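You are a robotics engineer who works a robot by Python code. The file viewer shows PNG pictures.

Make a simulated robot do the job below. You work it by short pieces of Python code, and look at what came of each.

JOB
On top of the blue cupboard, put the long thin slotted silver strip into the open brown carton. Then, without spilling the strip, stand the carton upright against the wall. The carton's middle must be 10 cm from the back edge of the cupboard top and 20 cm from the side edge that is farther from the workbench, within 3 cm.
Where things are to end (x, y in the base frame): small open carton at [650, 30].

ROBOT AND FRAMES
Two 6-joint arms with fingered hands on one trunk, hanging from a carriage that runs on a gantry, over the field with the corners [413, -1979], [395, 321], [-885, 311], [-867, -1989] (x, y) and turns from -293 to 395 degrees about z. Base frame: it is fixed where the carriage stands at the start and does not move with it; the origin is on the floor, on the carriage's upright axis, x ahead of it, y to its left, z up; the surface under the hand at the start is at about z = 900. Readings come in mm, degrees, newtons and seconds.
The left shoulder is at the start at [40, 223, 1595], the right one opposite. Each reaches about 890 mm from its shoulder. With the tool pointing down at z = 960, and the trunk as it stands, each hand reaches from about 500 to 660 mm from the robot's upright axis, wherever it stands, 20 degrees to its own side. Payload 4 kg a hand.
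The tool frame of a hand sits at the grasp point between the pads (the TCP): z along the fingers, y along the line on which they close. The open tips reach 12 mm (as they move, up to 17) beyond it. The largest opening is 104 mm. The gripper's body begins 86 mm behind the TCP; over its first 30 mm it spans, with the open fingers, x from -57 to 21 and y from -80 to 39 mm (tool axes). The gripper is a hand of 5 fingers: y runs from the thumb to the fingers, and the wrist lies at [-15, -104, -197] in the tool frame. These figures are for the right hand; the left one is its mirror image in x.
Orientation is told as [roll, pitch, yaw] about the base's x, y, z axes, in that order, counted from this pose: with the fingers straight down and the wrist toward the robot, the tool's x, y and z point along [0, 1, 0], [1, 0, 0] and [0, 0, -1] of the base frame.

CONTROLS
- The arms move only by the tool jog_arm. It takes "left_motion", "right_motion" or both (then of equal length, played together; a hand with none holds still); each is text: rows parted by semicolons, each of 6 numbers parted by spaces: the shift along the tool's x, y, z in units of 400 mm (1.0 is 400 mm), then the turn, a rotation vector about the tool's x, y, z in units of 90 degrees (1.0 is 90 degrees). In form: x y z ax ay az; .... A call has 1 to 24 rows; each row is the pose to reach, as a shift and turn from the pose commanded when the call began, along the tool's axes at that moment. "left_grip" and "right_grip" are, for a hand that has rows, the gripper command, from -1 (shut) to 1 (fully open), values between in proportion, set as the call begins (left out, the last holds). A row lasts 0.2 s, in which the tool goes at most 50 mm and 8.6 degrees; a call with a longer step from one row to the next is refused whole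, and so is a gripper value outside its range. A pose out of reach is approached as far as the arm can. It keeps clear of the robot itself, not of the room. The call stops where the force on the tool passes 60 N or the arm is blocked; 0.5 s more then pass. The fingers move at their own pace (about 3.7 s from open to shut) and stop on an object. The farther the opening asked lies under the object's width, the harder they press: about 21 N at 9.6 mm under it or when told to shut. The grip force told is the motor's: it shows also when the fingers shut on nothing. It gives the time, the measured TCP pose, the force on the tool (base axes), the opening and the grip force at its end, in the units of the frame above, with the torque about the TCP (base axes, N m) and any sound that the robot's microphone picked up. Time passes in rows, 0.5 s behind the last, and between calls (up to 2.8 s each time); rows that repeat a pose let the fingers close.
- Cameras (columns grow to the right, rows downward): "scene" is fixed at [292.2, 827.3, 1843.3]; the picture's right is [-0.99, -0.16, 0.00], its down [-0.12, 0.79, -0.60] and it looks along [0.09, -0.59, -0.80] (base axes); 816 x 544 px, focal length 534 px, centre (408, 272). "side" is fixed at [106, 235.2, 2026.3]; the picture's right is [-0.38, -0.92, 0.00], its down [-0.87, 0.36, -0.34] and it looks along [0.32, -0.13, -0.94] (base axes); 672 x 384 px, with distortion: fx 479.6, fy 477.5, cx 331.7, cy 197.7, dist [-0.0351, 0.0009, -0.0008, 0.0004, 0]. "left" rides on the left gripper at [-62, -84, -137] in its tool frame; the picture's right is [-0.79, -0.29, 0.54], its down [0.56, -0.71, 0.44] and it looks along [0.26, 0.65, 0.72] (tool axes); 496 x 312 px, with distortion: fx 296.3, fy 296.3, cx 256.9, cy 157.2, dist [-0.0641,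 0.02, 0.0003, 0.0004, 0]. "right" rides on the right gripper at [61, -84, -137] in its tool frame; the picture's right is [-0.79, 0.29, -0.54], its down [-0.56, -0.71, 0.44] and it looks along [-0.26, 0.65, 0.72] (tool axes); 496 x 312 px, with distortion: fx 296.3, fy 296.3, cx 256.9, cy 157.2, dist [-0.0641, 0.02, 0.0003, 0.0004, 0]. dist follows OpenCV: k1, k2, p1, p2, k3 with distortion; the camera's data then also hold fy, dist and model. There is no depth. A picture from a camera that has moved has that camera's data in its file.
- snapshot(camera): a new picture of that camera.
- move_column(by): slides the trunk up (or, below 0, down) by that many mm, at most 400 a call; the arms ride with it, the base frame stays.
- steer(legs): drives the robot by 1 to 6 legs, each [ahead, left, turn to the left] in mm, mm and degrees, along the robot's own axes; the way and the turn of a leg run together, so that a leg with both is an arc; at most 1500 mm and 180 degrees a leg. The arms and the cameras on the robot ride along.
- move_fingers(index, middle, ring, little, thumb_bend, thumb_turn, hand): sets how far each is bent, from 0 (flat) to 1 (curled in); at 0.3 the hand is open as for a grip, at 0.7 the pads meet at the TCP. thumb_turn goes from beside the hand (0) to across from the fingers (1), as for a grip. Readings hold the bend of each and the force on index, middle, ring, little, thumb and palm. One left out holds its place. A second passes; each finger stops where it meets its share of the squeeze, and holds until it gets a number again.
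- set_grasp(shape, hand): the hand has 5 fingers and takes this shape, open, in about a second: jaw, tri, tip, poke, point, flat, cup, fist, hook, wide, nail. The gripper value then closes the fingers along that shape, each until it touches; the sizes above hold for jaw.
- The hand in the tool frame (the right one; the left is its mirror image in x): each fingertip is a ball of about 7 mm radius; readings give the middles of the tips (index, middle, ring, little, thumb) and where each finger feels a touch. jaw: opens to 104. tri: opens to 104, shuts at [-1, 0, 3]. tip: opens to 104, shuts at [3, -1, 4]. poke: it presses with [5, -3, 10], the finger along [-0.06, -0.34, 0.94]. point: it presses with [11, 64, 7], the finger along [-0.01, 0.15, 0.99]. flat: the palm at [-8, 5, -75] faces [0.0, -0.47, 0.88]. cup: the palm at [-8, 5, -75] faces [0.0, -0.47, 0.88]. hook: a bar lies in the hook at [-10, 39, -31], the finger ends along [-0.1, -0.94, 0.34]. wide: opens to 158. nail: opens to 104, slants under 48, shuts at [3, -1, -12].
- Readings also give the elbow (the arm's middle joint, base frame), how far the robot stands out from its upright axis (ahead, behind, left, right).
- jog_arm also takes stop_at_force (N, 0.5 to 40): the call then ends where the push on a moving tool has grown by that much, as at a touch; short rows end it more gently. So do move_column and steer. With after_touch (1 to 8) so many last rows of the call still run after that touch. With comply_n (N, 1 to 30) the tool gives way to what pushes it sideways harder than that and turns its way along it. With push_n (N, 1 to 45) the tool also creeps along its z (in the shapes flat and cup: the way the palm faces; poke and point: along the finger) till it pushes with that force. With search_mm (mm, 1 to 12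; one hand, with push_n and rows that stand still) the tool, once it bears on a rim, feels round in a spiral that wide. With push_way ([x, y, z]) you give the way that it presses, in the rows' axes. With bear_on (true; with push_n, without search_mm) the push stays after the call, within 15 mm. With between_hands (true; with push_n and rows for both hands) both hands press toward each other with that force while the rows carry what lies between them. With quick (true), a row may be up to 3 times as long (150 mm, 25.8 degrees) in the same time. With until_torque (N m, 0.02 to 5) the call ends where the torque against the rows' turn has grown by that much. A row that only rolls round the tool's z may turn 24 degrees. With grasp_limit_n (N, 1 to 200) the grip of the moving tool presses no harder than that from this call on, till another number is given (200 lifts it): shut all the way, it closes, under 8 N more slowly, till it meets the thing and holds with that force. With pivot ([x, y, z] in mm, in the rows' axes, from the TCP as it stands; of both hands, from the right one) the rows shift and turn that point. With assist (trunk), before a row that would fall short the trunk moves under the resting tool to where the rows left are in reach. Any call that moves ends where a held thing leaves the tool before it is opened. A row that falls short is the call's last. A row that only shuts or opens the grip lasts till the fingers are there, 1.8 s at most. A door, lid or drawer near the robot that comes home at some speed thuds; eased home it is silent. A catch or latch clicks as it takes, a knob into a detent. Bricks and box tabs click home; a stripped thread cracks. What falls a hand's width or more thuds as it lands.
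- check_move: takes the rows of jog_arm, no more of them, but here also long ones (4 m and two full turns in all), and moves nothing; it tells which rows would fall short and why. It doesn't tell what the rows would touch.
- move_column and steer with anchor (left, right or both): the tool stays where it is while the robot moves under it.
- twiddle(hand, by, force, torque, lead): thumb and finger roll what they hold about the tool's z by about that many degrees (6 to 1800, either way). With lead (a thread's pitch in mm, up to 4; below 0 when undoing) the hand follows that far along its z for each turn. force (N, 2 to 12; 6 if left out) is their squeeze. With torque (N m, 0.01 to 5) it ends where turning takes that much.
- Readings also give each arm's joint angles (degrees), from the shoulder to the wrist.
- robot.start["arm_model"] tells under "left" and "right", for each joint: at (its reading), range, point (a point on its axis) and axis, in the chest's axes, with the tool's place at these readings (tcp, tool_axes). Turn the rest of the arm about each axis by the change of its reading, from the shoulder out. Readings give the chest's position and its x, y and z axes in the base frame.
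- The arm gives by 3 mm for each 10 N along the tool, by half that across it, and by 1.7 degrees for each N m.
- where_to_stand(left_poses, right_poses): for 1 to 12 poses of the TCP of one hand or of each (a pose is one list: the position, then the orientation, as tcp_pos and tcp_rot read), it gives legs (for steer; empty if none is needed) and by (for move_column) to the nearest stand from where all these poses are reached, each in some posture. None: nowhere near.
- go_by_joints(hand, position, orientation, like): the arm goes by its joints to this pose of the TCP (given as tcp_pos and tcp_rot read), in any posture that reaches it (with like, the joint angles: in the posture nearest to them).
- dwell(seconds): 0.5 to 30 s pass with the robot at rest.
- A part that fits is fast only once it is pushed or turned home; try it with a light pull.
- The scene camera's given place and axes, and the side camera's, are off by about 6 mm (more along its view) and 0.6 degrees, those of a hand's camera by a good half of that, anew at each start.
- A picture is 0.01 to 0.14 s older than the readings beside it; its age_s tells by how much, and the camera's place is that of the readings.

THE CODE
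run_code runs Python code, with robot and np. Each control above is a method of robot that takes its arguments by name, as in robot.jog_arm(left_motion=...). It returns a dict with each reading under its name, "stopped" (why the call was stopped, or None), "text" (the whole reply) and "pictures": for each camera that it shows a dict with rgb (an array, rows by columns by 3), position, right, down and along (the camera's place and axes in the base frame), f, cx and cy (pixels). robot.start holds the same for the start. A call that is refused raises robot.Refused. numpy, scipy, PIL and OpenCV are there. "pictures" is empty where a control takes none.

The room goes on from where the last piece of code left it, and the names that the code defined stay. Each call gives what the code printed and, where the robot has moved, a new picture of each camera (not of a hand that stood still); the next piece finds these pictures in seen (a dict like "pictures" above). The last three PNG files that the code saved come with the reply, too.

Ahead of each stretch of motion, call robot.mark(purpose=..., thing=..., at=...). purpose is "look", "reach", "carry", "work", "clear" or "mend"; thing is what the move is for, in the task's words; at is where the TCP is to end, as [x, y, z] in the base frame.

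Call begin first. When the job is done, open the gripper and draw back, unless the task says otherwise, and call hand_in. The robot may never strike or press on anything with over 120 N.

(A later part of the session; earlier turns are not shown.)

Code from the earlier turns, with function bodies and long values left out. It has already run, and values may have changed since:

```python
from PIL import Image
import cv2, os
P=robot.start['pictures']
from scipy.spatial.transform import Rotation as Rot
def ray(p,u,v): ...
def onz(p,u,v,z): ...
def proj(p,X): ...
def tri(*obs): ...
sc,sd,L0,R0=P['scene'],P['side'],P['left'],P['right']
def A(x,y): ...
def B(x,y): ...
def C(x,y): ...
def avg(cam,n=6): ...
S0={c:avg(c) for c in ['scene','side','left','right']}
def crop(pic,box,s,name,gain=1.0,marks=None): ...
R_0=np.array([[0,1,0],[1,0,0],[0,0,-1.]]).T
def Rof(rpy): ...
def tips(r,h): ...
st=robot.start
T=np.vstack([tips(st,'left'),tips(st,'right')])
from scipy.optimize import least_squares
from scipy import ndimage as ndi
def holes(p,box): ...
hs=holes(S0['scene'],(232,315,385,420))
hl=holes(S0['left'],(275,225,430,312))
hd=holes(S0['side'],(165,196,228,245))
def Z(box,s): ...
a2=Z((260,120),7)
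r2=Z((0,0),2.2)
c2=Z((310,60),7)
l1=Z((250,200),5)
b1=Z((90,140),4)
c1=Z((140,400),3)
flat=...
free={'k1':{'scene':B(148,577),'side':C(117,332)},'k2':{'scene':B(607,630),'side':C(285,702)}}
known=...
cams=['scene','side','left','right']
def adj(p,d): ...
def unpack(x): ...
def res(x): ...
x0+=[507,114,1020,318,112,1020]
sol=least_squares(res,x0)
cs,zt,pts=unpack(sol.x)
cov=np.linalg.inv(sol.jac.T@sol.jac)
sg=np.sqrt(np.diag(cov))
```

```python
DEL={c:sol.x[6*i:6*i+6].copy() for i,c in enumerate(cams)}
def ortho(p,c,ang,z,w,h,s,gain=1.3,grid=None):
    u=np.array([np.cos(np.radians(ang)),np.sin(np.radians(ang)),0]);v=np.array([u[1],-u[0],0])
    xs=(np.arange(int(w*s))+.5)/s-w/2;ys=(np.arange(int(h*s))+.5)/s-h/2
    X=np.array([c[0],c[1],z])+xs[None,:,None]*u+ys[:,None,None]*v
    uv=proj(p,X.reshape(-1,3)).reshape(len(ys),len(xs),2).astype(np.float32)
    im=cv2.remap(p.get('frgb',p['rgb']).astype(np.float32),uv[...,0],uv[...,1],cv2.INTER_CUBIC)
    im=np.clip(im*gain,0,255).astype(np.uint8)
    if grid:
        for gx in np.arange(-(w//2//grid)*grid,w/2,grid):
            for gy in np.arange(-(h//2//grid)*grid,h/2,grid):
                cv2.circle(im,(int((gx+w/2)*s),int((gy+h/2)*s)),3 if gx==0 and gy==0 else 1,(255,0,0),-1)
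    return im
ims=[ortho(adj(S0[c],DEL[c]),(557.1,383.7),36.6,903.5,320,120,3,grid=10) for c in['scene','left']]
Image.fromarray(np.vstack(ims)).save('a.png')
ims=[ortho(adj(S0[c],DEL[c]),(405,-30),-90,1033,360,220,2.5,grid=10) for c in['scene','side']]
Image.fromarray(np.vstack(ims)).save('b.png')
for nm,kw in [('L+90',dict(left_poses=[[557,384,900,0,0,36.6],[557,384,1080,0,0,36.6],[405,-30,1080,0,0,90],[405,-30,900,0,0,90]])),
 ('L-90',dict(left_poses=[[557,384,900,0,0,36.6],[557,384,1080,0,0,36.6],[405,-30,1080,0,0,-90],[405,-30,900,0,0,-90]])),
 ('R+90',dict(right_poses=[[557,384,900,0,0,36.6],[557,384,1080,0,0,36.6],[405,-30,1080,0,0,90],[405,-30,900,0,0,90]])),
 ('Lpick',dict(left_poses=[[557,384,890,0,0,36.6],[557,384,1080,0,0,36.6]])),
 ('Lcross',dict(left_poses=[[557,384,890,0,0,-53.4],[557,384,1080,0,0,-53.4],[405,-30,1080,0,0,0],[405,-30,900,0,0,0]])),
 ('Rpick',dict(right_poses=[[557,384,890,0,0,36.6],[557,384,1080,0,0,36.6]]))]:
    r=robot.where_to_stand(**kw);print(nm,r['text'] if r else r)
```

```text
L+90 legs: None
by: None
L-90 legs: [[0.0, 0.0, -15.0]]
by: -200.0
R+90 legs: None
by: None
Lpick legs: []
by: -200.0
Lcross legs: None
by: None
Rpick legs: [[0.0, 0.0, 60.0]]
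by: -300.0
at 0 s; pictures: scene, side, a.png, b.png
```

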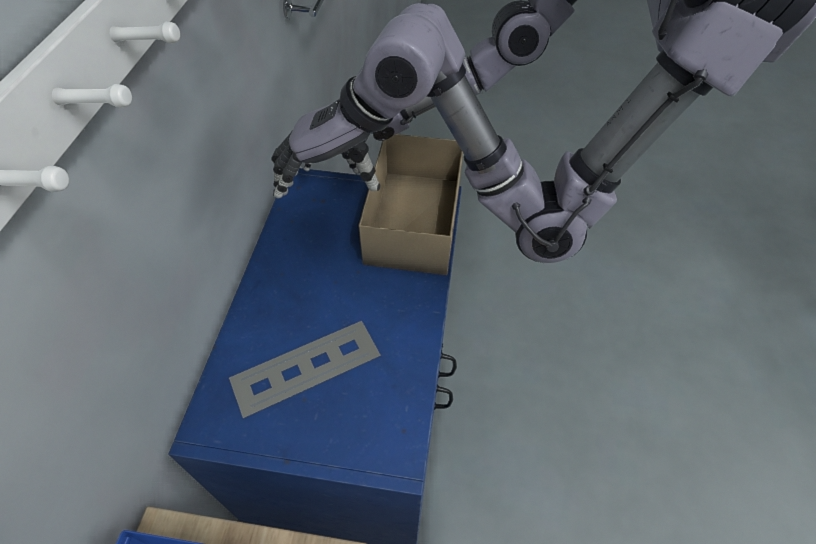

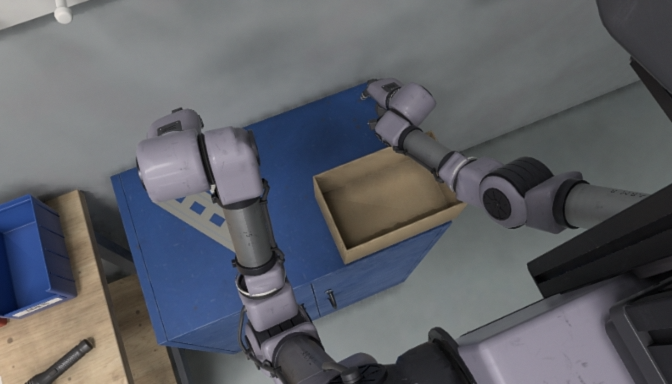

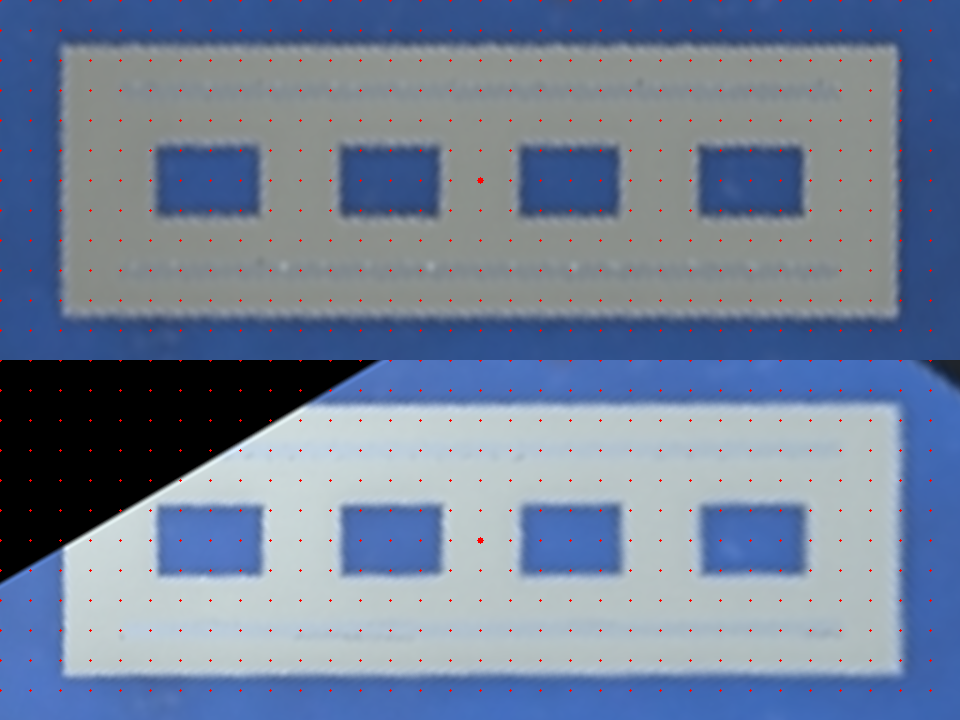

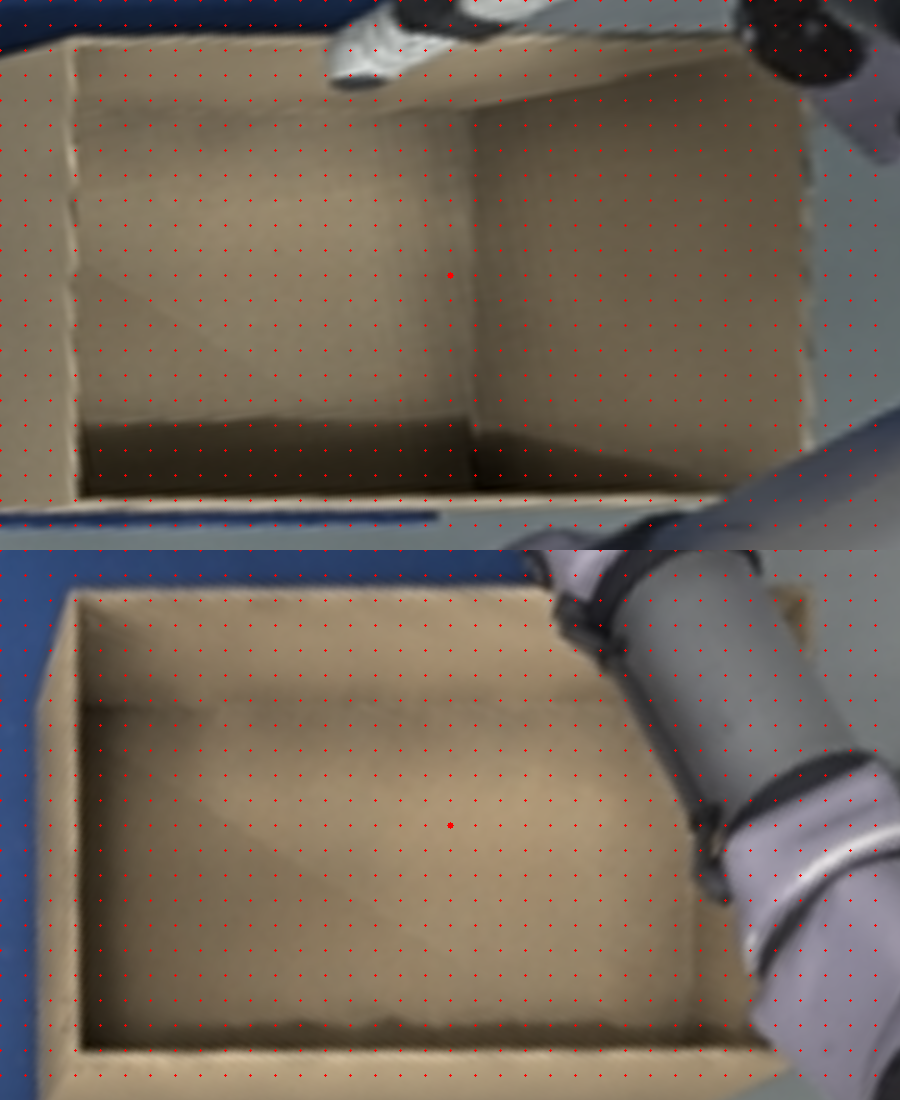

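```python
AM=robot.start['arm_model']
JI=[0,1,3,4,5,6]
def fk(h,q):
    m=AM[h];R=np.eye(3);t=np.zeros(3);ps=[];axs=[]
    for j in range(7):
        p=np.array(m['point'][j]);a=np.array(m['axis'][j]);ps.append(R@p+t);axs.append(R@a)
        if j==2: continue
        Rj=Rot.from_rotvec(a/np.linalg.norm(a)*np.radians(q[j]-m['at'][j])).as_matrix()
        t=t+R@(p-Rj@p);R=R@Rj
    return R@np.array(m['tcp'])+t,R@np.array(m['tool_axes']).T,np.array(ps),np.array(axs)
def ik(h,pos,Rm,stand,q0):
    x,y,hd,z=stand;Rc=Rot.from_euler('z',hd,degrees=True).as_matrix();c=np.array([x,y,z])
    pt=Rc.T@(np.array(pos)-c);Rt=Rc.T@Rm
    lo=np.array(AM[h]['range'])[JI,0];hi=np.array(AM[h]['range'])[JI,1]
    def f(v):
        q=np.zeros(7);q[JI]=v;p,R,_,_=fk(h,q)
        return np.r_[p-pt,200*Rot.from_matrix(R@Rt.T).as_rotvec()]
    s=least_squares(f,np.clip(np.array(q0)[JI],lo+.01,hi-.01),bounds=(lo,hi),max_nfev=40)
    q=np.zeros(7);q[JI]=s.x
    ps=fk(h,q)[2]@Rc.T+c
    return q,np.linalg.norm(s.fun),min((s.x-lo).min(),(hi-s.x).min()),ps
def chain(h,poses,stand,q0,v=True):
    q=q0;out=[]
    for p in poses:
        q,e,m,ps=ik(h,p[:3],Rof(p[3:]),stand,q);out.append((q,e,m))
        if v: print(h,p,'q',q,'err %.1f marg %.0f'%(e,m),'elb',ps[3],'wr',ps[5])
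    return out
qL=st['left_joint angles'];qR=st['right_joint angles']
PL=[[557,384,1080,0,0,36.6],[557,384,890,0,0,36.6],[540,330,1060,0,0,0],[480,170,1080,0,0,-45],[406,-26,1080,0,0,-90],[406,-26,895,0,0,-90],[406,120,1010,0,0,-90],[654,176,1010,0,0,-90]]
PR=[[560,-200,1100,0,0,20],[480,-300,1100,0,0,50],[406,-300,1100,0,0,90],[406,-172,1010,0,0,90],[654,-116,1010,0,0,90]]
for stand in [(0,0,0,1395),(0,0,0,1345),(60,0,0,1370),(50,0,-10,1370)]:
    print(stand);chain('left',PL,stand,qL);chain('right',PR,stand,qR)
```

```text
0, 1395)
left [557, 384, 1080, 0, 0, 36.6] q [ 24.7   9.7   0.  101.8 -11.4 -95.5  30.7] err 0.0 marg 20 elb [ 209.   281.  1099.4] wr [ 464.2  333.8 1277.3]
left [557, 384, 890, 0, 0, 36.6] q [ 14.9   7.    0.   78.8 -15.9 -64.   39.8] err 0.0 marg 30 elb [ 157.1  265.1 1072.8] wr [ 464.2  333.7 1087.3]
left [540, 330, 1060, 0, 0, 0] q [ 17.9  13.2   0.  111.1  12.5 -91.5   4.7] err 0.0 marg 24 elb [ 171.6  301.7 1085.5] wr [ 435.6  345.1 1257.3]
left [480, 170, 1080, 0, 0, -45] q [  18.5   -6.8    0.   121.7   19.8 -111.3  -32.3] err 0.0 marg 4 elb [ 176.9  182.  1080.5] wr [ 416.8  254.6 1277.3]
left [406, -26, 1080, 0, 0, -90] q [  14.8  -23.     0.   113.    35.3 -115.   -62.9] err 78.5 marg 0 elb [ 150.2   88.5 1096.5] wr [ 441.3  158.8 1209.6]
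left [406, -26, 895, 0, 0, -90] q [ 10.3 -23.    0.   89.2  21.7 -99.6 -82. ] err 34.7 marg 0 elb [ 126.4   88.5 1088.8] wr [ 443.1  119.5 1069.4]
left [406, 120, 1010, 0, 0, -90] q [   8.3   -5.     0.   119.4   41.5 -115.   -65.2] err 25.7 marg 0 elb [ 119.6  192.7 1060.3] wr [ 408.5  247.2 1188.1]
left [654, 176, 1010, 0, 0, -90] q [ 61.9   0.7   0.   30.9  37.4 -92.6 -88.7] err 0.0 marg 22 elb [ 357.8  227.2 1259.7] wr [ 669.2  280.5 1207.2]
right [560, -200, 1100, 0, 0, 20] q [  27.4   -7.2    0.   108.9    4.8 -101.1  -16.3] err 0.0 marg 14 elb [ 223.9 -179.7 1105.9] wr [ 467.  -249.9 1297.2]
right [480, -300, 1100, 0, 0, 50] q [ 16.8  32.4   0.  120.1  60.  -97.3 -21.8] err 0.0 marg 18 elb [ 152.7 -407.3 1125.6] wr [ 424.4 -389.7 1297.2]
right [406, -300, 1100, 0, 0, 90] q [  14.9   42.9    0.   121.    88.4 -104.9  -49.2] err 0.0 marg 10 elb [ 134.2 -457.3 1159.4] wr [ 421.1 -404.5 1297.2]
right [406, -172, 1010, 0, 0, 90] q [   9.2    6.3    0.   120.1   52.4 -115.   -60.6] err 12.4 marg 0 elb [ 124.4 -261.  1062.3] wr [ 413.6 -289.4 1199.5]
right [654, -116, 1010, 0, 0, 90] q [ 60.6  -4.8   0.   33.5  34.5 -90.8 -84.3] err 0.0 marg 18 elb [ 353.4 -194.  1252.8] wr [ 669.1 -220.5 1207.2]
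(0, 0, 0, 1345)
left [557, 384, 1080, 0, 0, 36.6] q [  29.9   10.2    0.   104.3  -11.2 -102.8   28.4] err 0.0 marg 12 elb [ 234.9  283.7 1066.4] wr [ 464.2  333.8 1277.3]
left [557, 384, 890, 0, 0, 36.6] q [ 15.8   7.8   0.   87.  -14.2 -72.8  37.1] err 0.0 marg 31 elb [ 161.9  269.5 1025.2] wr [ 464.2  333.8 1087.3]
left [540, 330, 1060, 0, 0, 0] q [ 22.9  14.2   0.  114.5  14.  -99.6   5.9] err 0.0 marg 15 elb [ 197.6  307.4 1049.5] wr [ 435.6  345.  1257.3]
left [480, 170, 1080, 0, 0, -45] q [  22.2   -4.3    0.   125.7   25.1 -115.   -26.6] err 12.7 marg 0 elb [ 197.7  197.  1038.8] wr [ 411.9  263.6 1266. ]
left [406, -26, 1080, 0, 0, -90] q [  16.3  -23.     0.   118.4   39.8 -115.   -56.9] err 95.5 marg 0 elb [ 157.7   88.5 1049.4] wr [ 434.  166. 1192.]
left [406, -26, 895, 0, 0, -90] q [  11.8  -23.     0.    96.3   24.8 -107.7  -77.2] err 45.2 marg 0 elb [ 134.6   88.5 1041.2] wr [ 450.   132.  1063.5]
left [406, 120, 1010, 0, 0, -90] q [  10.5    2.7    0.   125.9   56.2 -115.   -53.2] err 39.3 marg 0 elb [ 132.2  239.4 1012.5] wr [ 404.8  268.7 1180.6]
left [654, 176, 1010, 0, 0, -90] q [  60.1    0.8    0.    43.8   38.3 -101.4  -82. ] err 0.0 marg 14 elb [ 353.3  227.7 1199.7] wr [ 669.2  280.5 1207.2]
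right [560, -200, 1100, 0, 0, 20] q [  33.1   -7.5    0.   110.8    4.6 -108.6  -15. ] err 0.0 marg 6 elb [ 251.6 -178.1 1075.7] wr [ 467.  -249.9 1297.2]
right [480, -300, 1100, 0, 0, 50] q [  22.3   35.3    0.   122.5   65.  -101.5  -16. ] err 0.0 marg 14 elb [ 174.5 -421.7 1096.6] wr [ 424.4 -389.7 1297.2]
right [406, -300, 1100, 0, 0, 90] q [  20.5   46.8    0.   122.8   95.4 -105.9  -43.1] err 0.0 marg 9 elb [ 150.9 -474.  1135.2] wr [ 421.1 -404.5 1297.2]
right [406, -172, 1010, 0, 0, 90] q [  11.7   12.5    0.   125.9   63.5 -115.   -50.4] err 21.0 marg 0 elb [ 137.7 -297.5 1022.2] wr [ 409.1 -300.6 1195.5]
right [654, -116, 1010, 0, 0, 90] q [ 59.4  -5.    0.   44.9  34.8 -99.3 -78.3] err 0.0 marg 16 elb [ 350.4 -192.7 1196.6] wr [ 669.1 -220.5 1207.2]
(60, 0, 0, 1370)
left [557, 384, 1080, 0, 0, 36.6] q [  18.6   13.     0.   116.8   -8.6 -104.7   31.3] err 0.0 marg 10 elb [ 235.6  300.6 1062. ] wr [ 464.2  333.8 1277.3]
left [557, 384, 890, 0, 0, 36.6] q [  4.8   9.    0.   96.3 -13.7 -71.6  39.1] err 0.0 marg 32 elb [ 158.8  276.5 1033.9] wr [ 464.2  333.7 1087.3]
left [540, 330, 1060, 0, 0, 0] q [ 10.6  18.8   0.  125.8  17.  -97.8  11. ] err 0.0 marg 17 elb [ 189.5  334.1 1055.4] wr [ 435.6  345.  1257.3]
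left [480, 170, 1080, 0, 0, -45] q [  11.2   -4.1    0.   136.5   26.1 -115.   -26.8] err 14.0 marg 0 elb [ 196.4  198.2 1039.3] wr [ 411.2  267.5 1265.1]
left [406, -26, 1080, 0, 0, -90] q [   2.5  -23.     0.   130.    43.2 -115.   -60.5] err 106.1 marg 0 elb [ 144.    88.5 1054.9] wr [ 422.6  186.1 1180.3]
left [406, -26, 895, 0, 0, -90] q [   1.2  -23.     0.   103.7   26.7 -107.1  -81.2] err 56.1 marg 0 elb [ 136.9   88.5 1054. ] wr [ 451.   146.5 1054. ]
left [406, 120, 1010, 0, 0, -90] q [  -0.2    2.5    0.   134.4   54.7 -115.   -55.2] err 35.4 marg 0 elb [ 129.1  237.8 1026.1] wr [ 407.3  267.1 1184.6]
left [654, 176, 1010, 0, 0, -90] q [  43.7    1.1    0.    71.    40.6 -109.7  -74.8] err 0.0 marg 5 elb [ 359.5  229.7 1142.1] wr [ 669.2  280.5 1207.2]
right [560, -200, 1100, 0, 0, 20] q [  23.4   -9.7    0.   122.7    2.5 -111.   -17.3] err 0.0 marg 4 elb [ 262.2 -164.7 1070.7] wr [ 467.  -249.9 1297.2]
right [480, -300, 1100, 0, 0, 50] q [  5.6  52.2   0.  133.6  71.3 -83.1  -9.8] err 0.0 marg 10 elb [ 150.8 -494.7 1162.9] wr [ 424.4 -389.7 1297.2]
right [406, -300, 1100, 0, 0, 90] q [  2.1  69.1   0.  133.1 103.1 -80.3 -47. ] err 0.0 marg 11 elb [ 134.7 -544.5 1248.7] wr [ 421.1 -404.5 1297.2]
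right [406, -172, 1010, 0, 0, 90] q [   1.4   12.4    0.   134.5   61.  -115.   -51.2] err 13.3 marg 0 elb [ 138.4 -296.8 1034.8] wr [ 414.4 -292.9 1200.4]
right [654, -116, 1010, 0, 0, 90] q [  43.5   -6.1    0.    70.9   34.4 -108.1  -73.1] err 0.0 marg 7 elb [ 357.4 -186.5 1142.7] wr [ 669.1 -220.5 1207.2]
(50, 0, -10, 1370)
left [557, 384, 1080, 0, 0, 36.6] q [   2.4   42.1    0.   126.2   13.2 -103.    60.1] err 0.0 marg 12 elb [ 208.5  432.7 1116.2] wr [ 464.2  333.7 1277.2]
left [557, 384, 890, 0, 0, 36.6] q [ -5.8  23.7   0.  102.6  -5.9 -73.   54.7] err 0.0 marg 41 elb [ 150.3  349.1 1053.5] wr [ 464.2  333.7 1087.3]
left [540, 330, 1060, 0, 0, 0] q [-14.9  62.    0.  133.   31.6 -72.1  50.1] err 0.0 marg 11 elb [ 168.9  514.  1206.2] wr [ 435.5  345.  1257.3]
left [480, 170, 1080, 0, 0, -45] q [   4.2   19.4    0.   143.6   38.9 -106.4   -5.3] err 0.0 marg 0 elb [ 201.   315.9 1048.6] wr [ 416.8  254.5 1277.3]
left [406, -26, 1080, 0, 0, -90] q [   2.9  -10.9    0.   138.    49.7 -115.   -45.8] err 77.7 marg 0 elb [ 163.6  140.5 1034.1] wr [ 428.2  168.2 1214.1]
left [406, -26, 895, 0, 0, -90] q [  -2.6  -23.     0.   112.    18.8 -104.5  -76.5] err 22.2 marg 0 elb [ 120.6   77.5 1052.3] wr [ 436.9  104.4 1078.8]
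left [406, 120, 1010, 0, 0, -90] q [  -2.3   10.     0.   139.5   53.2 -115.   -45.4] err 1.8 marg 0 elb [ 155.1  268.3 1030.2] wr [ 420.8  226.9 1206.3]
left [654, 176, 1010, 0, 0, -90] q [  36.    15.5    0.    82.3   53.2 -108.2  -66.3] err 0.0 marg 7 elb [ 360.3  265.3 1119.7] wr [ 669.2  280.5 1207.3]
right [560, -200, 1100, 0, 0, 20] q [  28.9  -23.     0.   110.    -5.  -106.1  -27.7] err 3.3 marg 0 elb [ 250.8 -125.3 1107.3] wr [ 468.4 -254.6 1296.7]
right [480, -300, 1100, 0, 0, 50] q [  23.9   13.8    0.   122.8   51.4 -114.9  -27.4] err 0.0 marg 0 elb [ 196.9 -335.6 1076.8] wr [ 424.4 -389.7 1297.2]
right [406, -300, 1100, 0, 0, 90] q [  19.7   31.2    0.   125.9   88.  -115.   -46.5] err 13.5 marg 0 elb [ 145.7 -424.4 1103.3] wr [ 406.7 -416.3 1292.7]
right [406, -172, 1010, 0, 0, 90] q [   5.8    2.2    0.   125.9   58.4 -115.   -62.8] err 50.0 marg 0 elb [ 112.1 -251.1 1031. ] wr [ 389.1 -328.6 1175.3]
right [654, -116, 1010, 0, 0, 90] q [ 55.3 -16.1   0.   46.4  28.3 -99.2 -81.4] err 0.0 marg 7 elb [ 351.8 -183.  1206.6] wr [ 669.1 -220.5 1207.2]
at 0 s; pictures: none, as the robot has not moved
```

```python
import time
def rotm(a,t):
    K=np.array([[0,-a[2],a[1]],[a[2],0,-a[0]],[-a[1],a[0],0]])
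    return np.eye(3)+np.sin(t)[:,None,None]*K+(1-np.cos(t))[:,None,None]*(K@K)
def fkb(h,Q):
    m=AM[h];N=len(Q);R=np.tile(np.eye(3),(N,1,1));t=np.zeros((N,3));ps=[];axs=[]
    for k,j in enumerate(JI):
        p=np.array(m['point'][j]);a=np.array(m['axis'][j]);a=a/np.linalg.norm(a);ps.append(R@p+t);axs.append(R@a)
        Rj=rotm(a,np.radians(Q[:,k]-m['at'][j]))
        t=t+np.einsum('nij,nj->ni',R,p-Rj@p);R=R@Rj
    return R@np.array(m['tcp'])+t,R@np.array(m['tool_axes']).T,np.stack(ps,1),np.stack(axs,1)
def ikb(h,pose,S,Q):
    Rc=rotm([0,0,1],np.radians(S[:,2]));c=S[:,[0,1,3]]
    pt=np.einsum('nji,nj->ni',Rc,np.array(pose[:3])-c);Rt=Rc.transpose(0,2,1)@Rof(pose[3:])
    Q=Q.copy()
    for it in range(22):
        p,R,ps,axs=fkb(h,Q)
        e=np.c_[pt-p,200*Rot.from_matrix(Rt@R.transpose(0,2,1)).as_rotvec()]
        J=np.concatenate([np.cross(axs,p[:,None]-ps),200*axs],2).transpose(0,2,1)
        d=np.degrees(np.linalg.solve(J.transpose(0,2,1)@J+30*np.eye(6),J.transpose(0,2,1)@e[...,None])[...,0])
        Q+=d*np.minimum(1,15/np.abs(d).max(1).clip(1e-9))[:,None]; Q[:,2]=np.maximum(Q[:,2],1)
    rg=np.array(AM[h]['range'])[JI];m=np.minimum(Q-rg[:,0],rg[:,1]-Q).min(1)
    m[np.linalg.norm(e,axis=1)>2]=-99
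    return Q,m
def search(h,poses,S):
    ms=[]
    for p in poses:
        Q,m=ikb(h,p,S,np.tile([20,10,80,10,-70,0.],(len(S),1)));ms.append(m)
    return np.array(ms).T
G=np.array([[x,y,hd,z] for x in range(-200,151,50) for y in range(-250,301,50) for hd in range(-60,11,10) for z in (1380,1430,1480,1530)],float)
t0=time.time()
poses=[[557,384,1050,0,0,36.6],[557,384,890,0,0,36.6],[406,-26,1065,0,0,-90],[406,-26,895,0,0,-90],[313,-26,1060,0,0,0],[313,-26,1000,0,0,0],[562,30,1000,0,0,0]]
M=search('left',poses,G);print(time.time()-t0)
for nm,ix in [('pick+place',[0,1,2,3]),('place',[2,3]),('place+carton',[2,3,4,5,6]),('place+cartongrip',[2,3,4,5])]:
    print(nm)
    o=np.argsort(-M[:,ix].min(1))[:8]
    for i in o:print(G[i],M[i])
```

```text
2.1237518787384033
pick+place
[-200.  300.  -60. 1480.] [35.9 53.3 36.7 38.6 11.5 12.7 39.5]
[-150.  300.  -60. 1530.] [35.5 54.3 38.5 34.   5.7  7.9 35.4]
[-150.   50.  -40. 1530.] [44.9 35.6 33.5 36.8  1.3  5.2 35.8]
[-200.  250.  -60. 1530.] [33.1 41.2 43.9 41.1 14.8 16.  42.1]
[-150.  200.  -50. 1530.] [40.7 51.9 35.6 32.1 -0.4  3.  32.5]
[-200.  250.  -50. 1480.] [31.4 51.1 31.9 32.   3.   5.2 32.1]
[-200.  200.  -50. 1480.] [39.6 52.5 31.3 36.4  5.4  7.6 36.3]
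[-150.  100.  -40. 1530.] [46.6 40.3 30.6 31.6 -3.7  0.8 30.7]
place
[-200. -150.  -40. 1530.] [ 30.  -99.   46.6  53.4  20.2  31.5  59.6]
[-150. -250.  -30. 1530.] [-99.  -99.   46.1  47.5  18.   29.1  59.1]
[-200.  200.  -60. 1530.] [-99.   40.7  47.6  45.3  18.   18.8  46.6]
[-200. -100.  -40. 1530.] [ 48.7 -99.   45.3  53.2  22.4  33.4  53.9]
[-200.  -50.  -40. 1530.] [ 55.8 -99.   44.1  49.   26.1  25.7  48.3]
[-200.  150.  -60. 1530.] [-99.   37.4  43.5  50.1  22.4  22.6  51.7]
[-200.  100.  -50. 1530.] [34.3 20.4 43.1 44.3 15.5 16.9 44.4]
[-150. -200.  -30. 1530.] [ 33.5 -99.   42.7  47.8  17.4  28.7  53.3]
place+carton
[-200.  100.  -60. 1530.] [-99.   29.9  39.4  55.1  28.2  27.4  57.4]
[-200.  -50.  -40. 1530.] [ 55.8 -99.   44.1  49.   26.1  25.7  48.3]
[-200. -150.  -30. 1530.] [-99.  -99.   35.2  45.7  25.1  32.1  46.6]
[-200.    0.  -50. 1530.] [ 14.4 -99.   40.4  54.8  24.8  29.1  55.7]
[-200.   50.  -60. 1530.] [-99.  -99.   32.7  58.6  23.7  33.4  60.6]
[-200. -250.  -30. 1530.] [-99.  -99.   42.3  30.1  23.4  34.3  52.9]
[-200. -200.  -30. 1530.] [-99.  -99.   39.1  41.4  23.2  34.2  51.7]
[-200. -100.  -30. 1530.] [ 37.3 -99.   31.4  43.2  22.7  22.9  41.4]
place+cartongrip
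[-200.  100.  -60. 1530.] [-99.   29.9  39.4  55.1  28.2  27.4  57.4]
[-200.  -50.  -40. 1530.] [ 55.8 -99.   44.1  49.   26.1  25.7  48.3]
[-200. -150.  -30. 1530.] [-99.  -99.   35.2  45.7  25.1  32.1  46.6]
[-200.    0.  -50. 1530.] [ 14.4 -99.   40.4  54.8  24.8  29.1  55.7]
[-200.   50.  -60. 1530.] [-99.  -99.   32.7  58.6  23.7  33.4  60.6]
[-200. -250.  -30. 1530.] [-99.  -99.   42.3  30.1  23.4  34.3  52.9]
[-200. -200.  -30. 1530.] [-99.  -99.   39.1  41.4  23.2  34.2  51.7]
[-200. -100.  -30. 1530.] [ 37.3 -99.   31.4  43.2  22.7  22.9  41.4]
at 0 s; pictures: none, as the robot has not moved
```

```python
from scipy.interpolate import PchipInterpolator
last=robot.start
CMD={h:np.r_[last[h+'_tcp_pos'],last[h+'_tcp_rot']] for h in('left','right')}
def path(p0,wps,n=None,step=42,astep=7.2,ease=True):
    W=np.vstack([p0]+[np.array(w,float) for w in wps])
    d=np.array([max(np.linalg.norm(b[:3]-a[:3])/step,np.linalg.norm(b[3:]-a[3:])/astep,1e-3) for a,b in zip(W[:-1],W[1:])])
    s=np.r_[0,np.cumsum(d)]
    if n is None: n=max(1,int(np.ceil(s[-1]*(1.15 if ease else 1))))
    t=np.arange(1,n+1)/n
    if ease: t=t-0.25*np.sin(2*np.pi*t)/(2*np.pi)
    return PchipInterpolator(s,W)(t*s[-1])
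def rows(h,poses):
    p0=CMD[h];R=Rof(p0[3:]);out=[]
    for p in poses:
        d=R.T@(np.array(p[:3])-p0[:3])/400;a=np.degrees(Rot.from_matrix(R.T@Rof(p[3:])).as_rotvec())/90
        out.append(' '.join('%.5f'%v for v in np.r_[d,a]))
    return '; '.join(out)
def show(r,hs=('left',)):
    print('t',r['time'],'stopped',r['stopped'],'chest',r.get('chest position'),r.get('robot x, y, heading'),[ (k,r[k]) for k in r if 'sound' in k or 'heard' in k])
    for h in hs:
        print({k[len(h)+1:]:r[k] for k in r if k.startswith(h+'_')})
def sync(r,hs=('left','right')):
    global last; last=r
    for h in hs:
        if h+'_tcp_pos' in r: CMD[h]=np.r_[r[h+'_tcp_pos'],r[h+'_tcp_rot']]
def jog(left=None,right=None,**kw):
    global last
    a={}
    if left is not None:a['left_motion']=rows('left',left)
    if right is not None:a['right_motion']=rows('right',right)
    r=robot.jog_arm(**a,**kw);last=r
    for h,p in(('left',left),('right',right)):
        if p is None: continue
        if r['stopped'] or 'push_n' in kw or 'comply_n' in kw: sync(r,(h,))
        else: CMD[h]=np.array(p[-1],float)
    return r
def gv(mm): return mm/52-1
chain('left',[[557,384,1050,0,0,36.6]],(0,0,0,1595),qL)
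chain('left',[[557,384,970,0,0,36.6],[557,384,888,0,0,36.6],[557,384,1070,0,0,36.6],[540,380,1070,0,0,-40]],(0,0,0,1515),qL)
chain('right',[[545,-190,1230,0,0,0]],(0,0,0,1595),qR)
pl=path(CMD['left'],[[555,386,1045,0,0,36.6]],n=9)
pr=path(CMD['right'],[[610,-102,1090,0,0,0],[545,-190,1230,0,0,0]],n=9)
print(robot.check_move(left_motion=rows('left',pl),right_motion=rows('right',pr))['text'])
```

```text
left [557, 384, 1050, 0, 0, 36.6] q [ 15.2   6.5   0.   70.8 -17.8 -56.7  42.5] err 0.0 marg 29 elb [ 158.8  261.9 1273. ] wr [ 464.2  333.7 1247.3]
left [557, 384, 970, 0, 0, 36.6] q [ 15.2   6.5   0.   70.8 -17.8 -56.7  42.5] err 0.0 marg 29 elb [ 158.8  261.9 1193. ] wr [ 464.2  333.7 1167.3]
left [557, 384, 888, 0, 0, 36.6] q [ 19.6   5.6   0.   47.6 -25.1 -39.1  51.8] err 0.0 marg 29 elb [ 183.1  256.7 1202.5] wr [ 464.2  333.7 1085.3]
left [557, 384, 1070, 0, 0, 36.6] q [ 16.1   7.9   0.   88.5 -13.9 -74.5  36.6] err 0.0 marg 31 elb [ 163.8  270.3 1196. ] wr [ 464.2  333.8 1267.3]
left [540, 380, 1070, 0, 0, -40] q [ 17.3  27.7   0.   88.4  51.3 -77.3 -40.1] err 0.0 marg 38 elb [ 159.3  383.2 1233.2] wr [ 469.7  458.7 1267.3]
right [545, -190, 1230, 0, 0, 0] q [ 17.5 -16.1   0.  105.6 -15.2 -85.5  -4.3] err 0.0 marg 7 elb [ 168.2 -127.8 1288.8] wr [ 440.5 -205.1 1427.2]
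right hand would fall short: row 1, 2, 3, 4, 5, 6, 7, 8, 9 (row 1: the arm would meet the robot's body; short by 24.0 mm and 0.0 degrees; the last pose is in reach with the trunk moved by -200.0 mm; with assist the robot looks for a place from which the rows are in reach)
left fingertips at the last pose, as now bent (base frame): [[607.0, 412.0, 1042.0], [595.0, 429.0, 1041.0], [583.0, 446.0, 1045.0], [565.0, 463.0, 1063.0], [507.0, 351.0, 1043.0]]
right fingertips at the last pose, as now bent (base frame): [[603.0, -178.0, 1228.0], [604.0, -199.0, 1227.0], [604.0, -220.0, 1231.0], [600.0, -244.0, 1249.0], [486.0, -190.0, 1229.0]]
at 0 s; pictures: scene, side
```

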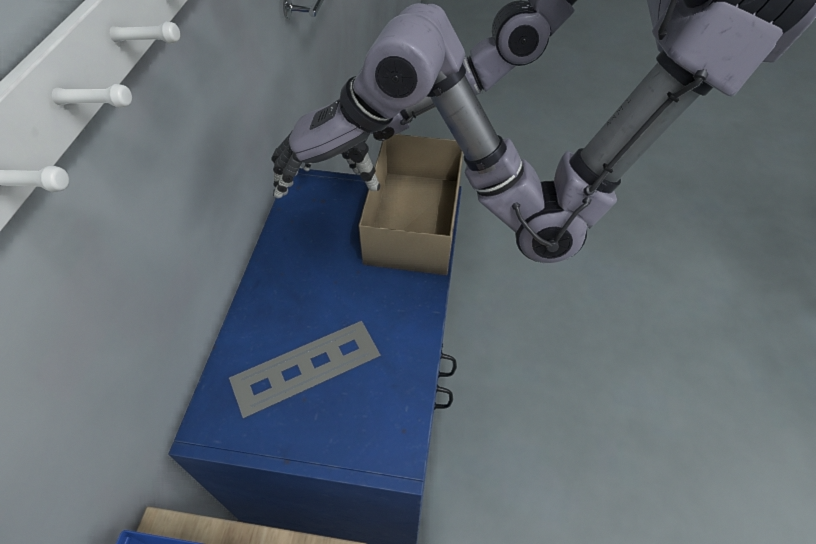

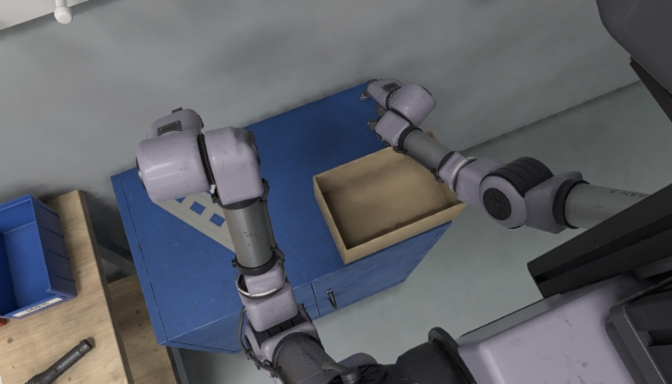

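```python
pr=path(CMD['right'],[[612,-170,1070,0,0,0],[540,-290,1230,0,0,0]],n=9)
print(robot.check_move(left_motion=rows('left',pl),right_motion=rows('right',pr))['text'])
PL=[[406,-26,1065,0,0,-90],[406,-26,895,0,0,-90],[313,-47,1060,0,0,0],[313,-47,1000,0,0,0],[562,10,1000,0,0,0]]
for stand in [(-200,0,-40,1515),(-200,-50,-40,1515),(-200,-100,-30,1515),(-220,0,-45,1515),(-250,0,-35,1515)]:
    print(stand);chain('left',PL,stand,[20,10,0,80,10,-70,0])
```

```text
right hand would fall short: row 1, 2, 3, 4, 5, 6, 7, 8, 9 (row 1: the arm would meet the robot's body; short by 22.0 mm and 0.0 degrees; another posture of the arm reaches the last pose; with assist the robot looks for a place from which the rows are in reach)
left fingertips at the last pose, as now bent (base frame): [[607.0, 412.0, 1042.0], [595.0, 429.0, 1041.0], [583.0, 446.0, 1045.0], [565.0, 463.0, 1063.0], [507.0, 351.0, 1043.0]]
right fingertips at the last pose, as now bent (base frame): [[598.0, -278.0, 1228.0], [599.0, -299.0, 1227.0], [599.0, -320.0, 1231.0], [595.0, -344.0, 1249.0], [481.0, -290.0, 1229.0]]
(-200, 0, -40, 1515)
left [406, -26, 1065, 0, 0, -90] q [  7.7  33.4   0.   98.5  60.2 -78.  -44.5] err 0.0 marg 37 elb [ 148.1  246.4 1234.4] wr [ 421.1   78.5 1262.3]
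left [406, -26, 895, 0, 0, -90] q [ 14.2  21.6   0.   63.4  56.7 -63.5 -71.3] err 0.0 marg 45 elb [ 138.   172.6 1212.3] wr [ 421.2   78.5 1092.2]
left [313, -47, 1060, 0, 0, 0] q [ -5.1  -9.6   0.  112.3 -31.5 -76.5  35.6] err 0.0 marg 13 elb [ -63.   101.1 1174.4] wr [ 208.5  -32.  1257.3]
left [313, -47, 1000, 0, 0, 0] q [ -7.2  -7.9   0.  102.7 -31.8 -66.7  42.2] err 0.0 marg 15 elb [ -66.2  117.1 1173.1] wr [ 208.5  -32.  1197.3]
left [562, 10, 1000, 0, 0, 0] q [ 22.5  18.2   0.   62.1  -5.7 -55.3  39.4] err 0.0 marg 41 elb [ 160.4  129.3 1224.7] wr [ 457.5   25.  1197.3]
(-200, -50, -40, 1515)
left [406, -26, 1065, 0, 0, -90] q [  0.7  43.6   0.  100.5  69.7 -71.1 -45.2] err 0.0 marg 44 elb [ 152.   255.6 1266.2] wr [ 421.1   78.5 1262.3]
left [406, -26, 895, 0, 0, -90] q [  9.7  27.1   0.   65.9  63.3 -63.3 -73.3] err 0.0 marg 50 elb [ 137.   162.6 1218.1] wr [ 421.2   78.5 1092.2]
left [313, -47, 1060, 0, 0, 0] q [-10.8  -1.    0.  118.  -24.1 -78.   38.4] err 0.0 marg 22 elb [ -56.8  112.7 1171.4] wr [ 208.5  -32.  1257.3]
left [313, -47, 1000, 0, 0, 0] q [-12.7  -0.7   0.  108.1 -25.4 -67.3  43.7] err 0.0 marg 22 elb [ -64.3  121.6 1172.8] wr [ 208.5  -32.  1197.3]
left [562, 10, 1000, 0, 0, 0] q [ 17.4  23.8   0.   66.7   0.7 -55.1  38.5] err 0.0 marg 47 elb [ 157.4  122.7 1223.6] wr [ 457.5   25.  1197.3]
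(-200, -100, -30, 1515)
left [406, -26, 1065, 0, 0, -90] q [ 12.7  31.9   0.   93.1  63.2 -84.6 -55.5] err 0.0 marg 30 elb [ 118.   183.7 1236.5] wr [ 421.2   78.5 1262.3]
left [406, -26, 895, 0, 0, -90] q [ 20.5  21.    0.   54.8  57.8 -69.3 -83.4] err 0.0 marg 44 elb [ 129.6  109.3 1224.6] wr [ 421.2   78.5 1092.2]
left [313, -47, 1060, 0, 0, 0] q [ -7.5  -4.7   0.  116.  -21.8 -75.4  27.2] err 0.0 marg 18 elb [ -80.8   55.9 1171.1] wr [ 208.5  -32.  1257.3]
left [313, -47, 1000, 0, 0, 0] q [ -9.5  -3.8   0.  106.2 -22.6 -64.5  32.2] err 0.0 marg 19 elb [ -88.7   66.9 1171.4] wr [ 208.5  -32.  1197.3]
left [562, 10, 1000, 0, 0, 0] q [ 26.5  16.8   0.   57.7  -1.1 -51.4  27.3] err 0.0 marg 40 elb [ 146.7   72.1 1233.8] wr [ 457.5   25.  1197.3]
(-220, 0, -45, 1515)
left [406, -26, 1065, 0, 0, -90] q [  2.1  43.7   0.   97.8  68.3 -69.4 -42.4] err 0.0 marg 46 elb [ 161.9  269.6 1267.5] wr [ 421.1   78.5 1262.3]
left [406, -26, 895, 0, 0, -90] q [ 11.8  27.6   0.   62.3  63.4 -60.6 -71.1] err 0.0 marg 51 elb [ 143.7  176.8 1222.7] wr [ 421.2   78.5 1092.2]
left [313, -47, 1060, 0, 0, 0] q [ -6.8   0.2   0.  113.9 -25.4 -80.1  43.4] err 0.0 marg 23 elb [ -40.7  137.9 1169.8] wr [ 208.5  -32.  1257.3]
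left [313, -47, 1000, 0, 0, 0] q [ -8.7   0.3   0.  104.1 -26.7 -69.6  48.8] err 0.0 marg 23 elb [ -48.4  146.4 1170.3] wr [ 208.5  -32.  1197.3]
left [562, 10, 1000, 0, 0, 0] q [ 19.8  24.9   0.   61.8  -0.7 -54.4  42.5] err 0.0 marg 48 elb [ 163.3  136.7 1231.6] wr [ 457.5   25.  1197.3]
(-250, 0, -35, 1515)
left [406, -26, 1065, 0, 0, -90] q [ 24.1  23.8   0.   80.2  53.7 -84.8 -56.3] err 0.0 marg 30 elb [ 118.3  184.  1240.1] wr [ 421.2   78.5 1262.3]
left [406, -26, 895, 0, 0, -90] q [ 42.5  16.8   0.   19.6  55.6 -59.  -93.3] err 1.4 marg 18 elb [ 168.2  100.8 1292.5] wr [ 419.4   78.5 1093. ]
left [313, -47, 1060, 0, 0, 0] q [ 58.7  -6.5   0.    2.  -34.2 -72.4  57.7] err 165.3 marg 0 elb [ 140.7  -48.6 1363.4] wr [ 375.7 -192.7 1214.6]
left [313, -47, 1000, 0, 0, 0] q [ 51.6  -6.7   0.    2.  -41.  -62.   65.8] err 144.1 marg 0 elb [ 122.4  -37.4 1326.3] wr [ 339.7 -176.1 1149.3]
left [562, 10, 1000, 0, 0, 0] q [ 56.5  13.2   0.    2.  -17.4 -27.8  39.2] err 8.5 marg 0 elb [ 198.1   54.  1355.4] wr [ 467.8   21.9 1196.1]
at 0 s; pictures: scene, side
```

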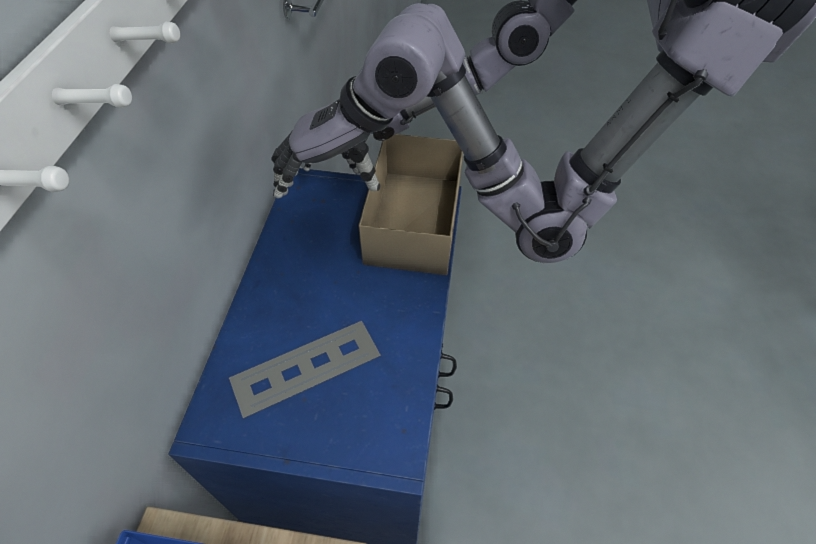

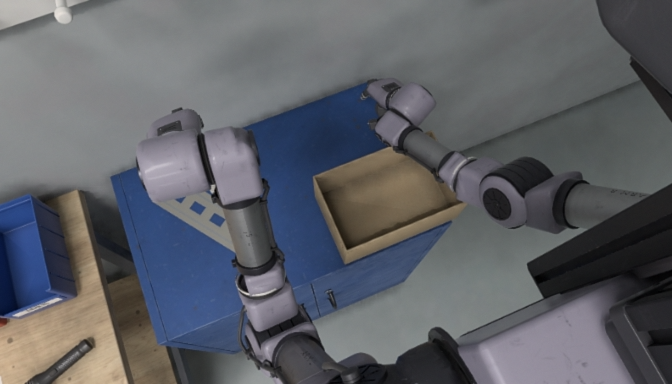

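```python
for wps in [[[617,-140,984,0,0,0],[612,-230,1060,0,0,0],[545,-290,1230,0,0,0]],[[616,-180,984,0,0,0],[605,-260,1070,0,0,0],[545,-300,1230,0,0,0]],[[620,-230,984,0,0,0]],[[640,-120,1010,0,0,0],[640,-230,1100,0,0,0],[545,-300,1230,0,0,0]]]:
    pr=path(CMD['right'],wps,n=11)
    print(wps,robot.check_move(right_motion=rows('right',pr))['text'])
```

```text
[[617, -140, 984, 0, 0, 0], [612, -230, 1060, 0, 0, 0], [545, -290, 1230, 0, 0, 0]] every row is in reach
right fingertips at the last pose, as now bent (base frame): [[603.0, -278.0, 1228.0], [604.0, -299.0, 1227.0], [604.0, -320.0, 1231.0], [600.0, -344.0, 1249.0], [486.0, -290.0, 1229.0]]
[[616, -180, 984, 0, 0, 0], [605, -260, 1070, 0, 0, 0], [545, -300, 1230, 0, 0, 0]] every row is in reach
right fingertips at the last pose, as now bent (base frame): [[603.0, -288.0, 1228.0], [604.0, -309.0, 1227.0], [604.0, -330.0, 1231.0], [600.0, -354.0, 1249.0], [486.0, -300.0, 1229.0]]
[[620, -230, 984, 0, 0, 0]] every row is in reach
right fingertips at the last pose, as now bent (base frame): [[678.0, -219.0, 982.0], [679.0, -240.0, 981.0], [679.0, -261.0, 985.0], [675.0, -285.0, 1003.0], [561.0, -230.0, 983.0]]
[[640, -120, 1010, 0, 0, 0], [640, -230, 1100, 0, 0, 0], [545, -300, 1230, 0, 0, 0]] every row is in reach
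right fingertips at the last pose, as now bent (base frame): [[603.0, -288.0, 1228.0], [604.0, -309.0, 1227.0], [604.0, -330.0, 1231.0], [600.0, -354.0, 1249.0], [486.0, -300.0, 1229.0]]
at 0 s; pictures: scene, side
```

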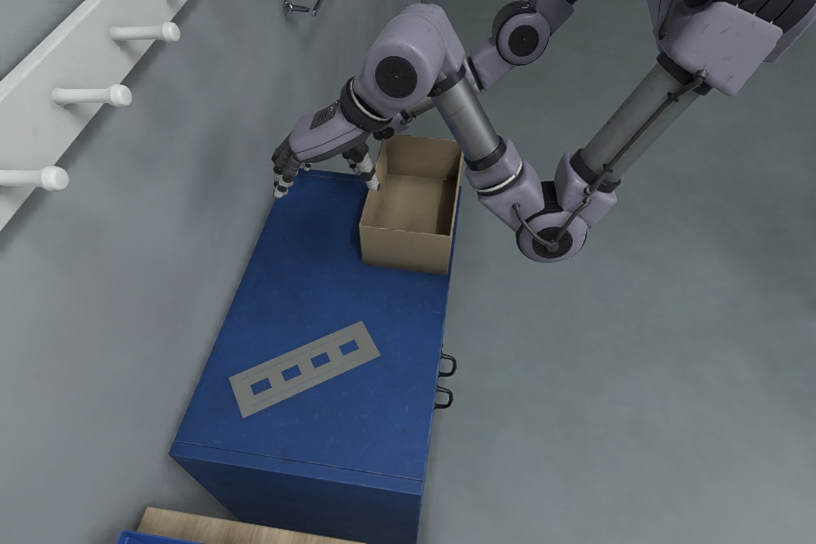

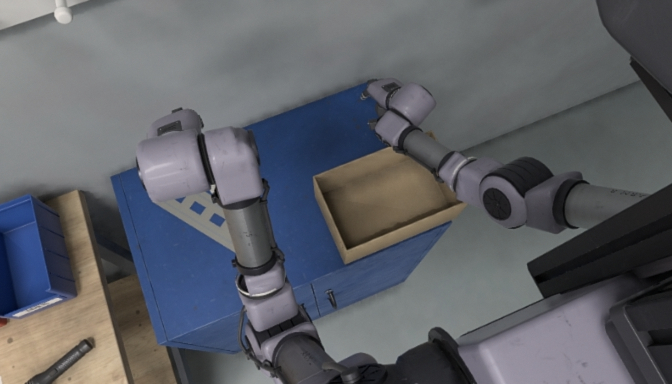

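```python
pl=path(CMD['left'],[[555,386,1040,0,0,36.6]],n=10)
pr=path(CMD['right'],[[617,-145,984,0,0,0],[585,-250,1040,0,0,0],[520,-300,1200,0,0,0]],n=10)
t=robot.check_move(left_motion=rows('left',pl),right_motion=rows('right',pr))['text'];print(t)
if 'every row' in t:
    robot.mark(purpose='reach',thing='long thin slotted silver strip',at=[556,385,900])
    r=robot.set_grasp(shape='nail',hand='left')
    r=jog(left=pl,right=pr,left_grip=gv(40));show(r,('left','right'))
    r=robot.move_column(by=-85);sync(r);show(r)
```

```text
every row is in reach
left fingertips at the last pose, as now bent (base frame): [[607.0, 412.0, 1037.0], [595.0, 429.0, 1036.0], [583.0, 446.0, 1040.0], [565.0, 463.0, 1058.0], [507.0, 351.0, 1038.0]]
right fingertips at the last pose, as now bent (base frame): [[578.0, -288.0, 1198.0], [579.0, -309.0, 1197.0], [579.0, -330.0, 1201.0], [575.0, -354.0, 1219.0], [461.0, -300.0, 1199.0]]
t 3.5 stopped None chest [0.3, 0.1, 1595.8] [4.5, 0.2, 0.0] []
{'tcp_pos': [552.9, 385.7, 1038.4], 'tcp_rot': [0.3, 0.0, 36.5], 'force': [0.2, 0.0, -0.9], 'moment': [0.01, -0.03, -0.02], 'opening': 38.5, 'finger_force': 0.0, 'shape': 'nail', 'bend': [0.65, 0.93, 0.95, 0.96, 0.43, 1.0], 'finger forces': [0.0, 0.1, 0.0, 0.1, 0.1, 0.0], 'fingertips': [[-8.1, 25.8, -11.9], [9.9, -3.8, -47.1], [25.5, -8.0, -55.8], [42.1, -10.2, -60.4], [0.5, -27.7, -13.6]], 'joint angles': [15.0, 6.5, 0.0, 68.7, -18.3, -54.6, 43.1], 'elbow': [157.6, 263.1, 1273.3]}
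{'tcp_pos': [519.5, -300.5, 1201.3], 'tcp_rot': [0.1, -0.1, 0.1], 'force': [-0.9, 1.0, 0.7], 'moment': [-0.02, 0.0, 0.0], 'opening': 103.9, 'finger_force': 0.0, 'shape': 'jaw', 'bend': [0.3, 0.3, 0.3, 0.3, 0.3, 0.98], 'finger forces': [0.0, 0.0, 0.0, 0.1, 0.0, 0.1], 'fingertips': [[10.8, 57.8, 3.9], [-8.7, 59.3, 3.9], [-31.5, 58.9, 0.1], [-55.3, 54.8, -17.2], [0.5, -58.5, 2.4]], 'joint angles': [10.5, 6.6, 0.0, 110.5, 6.1, -83.8, 2.2], 'elbow': [134.4, -264.3, 1265.5]}
t 5.2 stopped None chest [0.1, 0.5, 1510.7] [4.5, 0.2, 0.0] []
{'tcp_pos': [554.9, 385.1, 954.3], 'tcp_rot': [0.3, 0.0, 36.5], 'force': [0.8, -0.1, 0.3], 'moment': [0.0, 0.01, 0.0], 'opening': 38.5, 'finger_force': 0.0, 'shape': 'nail', 'bend': [0.65, 0.93, 0.95, 0.96, 0.43, 1.0], 'finger forces': [0.1, 0.0, 0.0, 0.0, 0.1, 0.0], 'fingertips': [[-8.1, 25.8, -11.9], [9.9, -3.8, -47.1], [25.5, -8.0, -55.8], [42.1, -10.2, -60.4], [0.5, -27.7, -13.6]], 'joint angles': [15.1, 6.5, 0.0, 68.5, -18.4, -54.5, 43.2], 'elbow': [158.4, 261.8, 1190.7]}
at 5 s; pictures: scene, right, left, side
```

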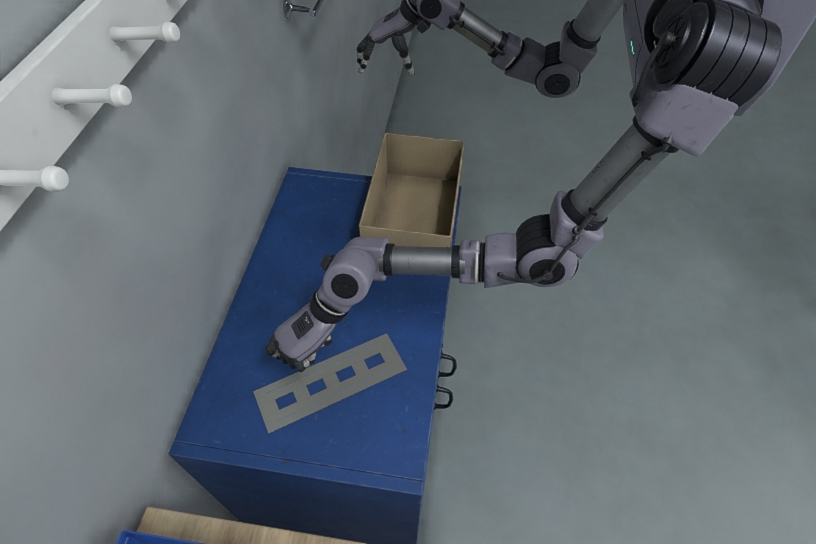

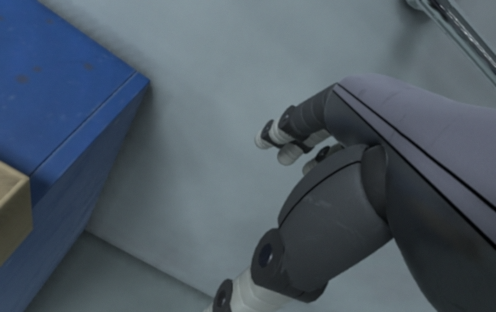

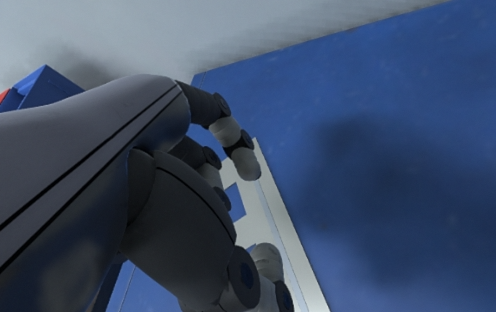

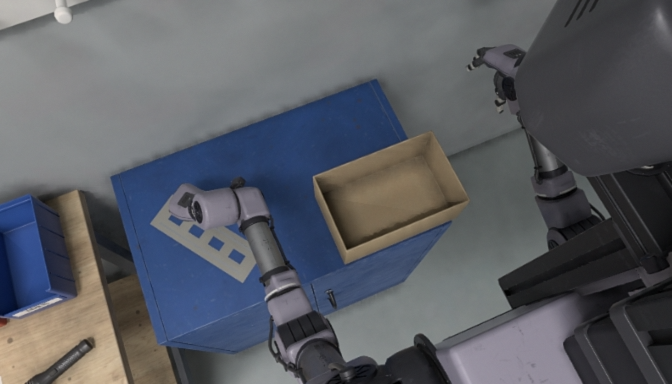

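```python
S1={c:avg(c) for c in cams}; r1=last
print(holes(S1['scene'],(262,340,400,425)));print(holes(S1['side'],(160,205,256,275)))
for u,v,n in holes(S1['scene'],(262,340,400,425)): print(n,onz(cs['scene'],u,v,903.5))
for u,v,n in holes(S1['side'],(160,205,256,275)): print(n,onz(cs['side'],u,v,903.5))
crop(S1['scene'],(240,310,420,440),6,'a.png',1.3)
crop(S1['left'],(170,60,350,312),4,'b.png',1.3)
crop(S1['side'],(135,170,275,290),7,'c.png',1.3)
```

```text
[(np.float64(302.3), np.float64(410.02), 213), (np.float64(332.96), np.float64(395.95), 193), (np.float64(362.25), np.float64(382.57), 188), (np.float64(390.51), np.float64(369.52), 184)]
[(np.float64(163.42), np.float64(211.2), 114), (np.float64(174.29), np.float64(264.93), 647), (np.float64(175.2), np.float64(233.12), 126), (np.float64(195.14), np.float64(245.74), 124), (np.float64(215.21), np.float64(258.49), 132), (np.float64(235.43), np.float64(270.39), 112)]
213 [538.9 470.8 903.5]
193 [489.9 435.  903.5]
188 [441.5 399.7 903.5]
184 [393.3 364.3 903.5]
114 [604.5 482.4 903.5]
647 [463.8 495.4 903.5]
126 [538.9 471.1 903.5]
124 [489.9 435.3 903.5]
132 [441.5 400.1 903.5]
112 [395.8 364.6 903.5]
at 6 s; pictures: a.png, b.png, c.png
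```

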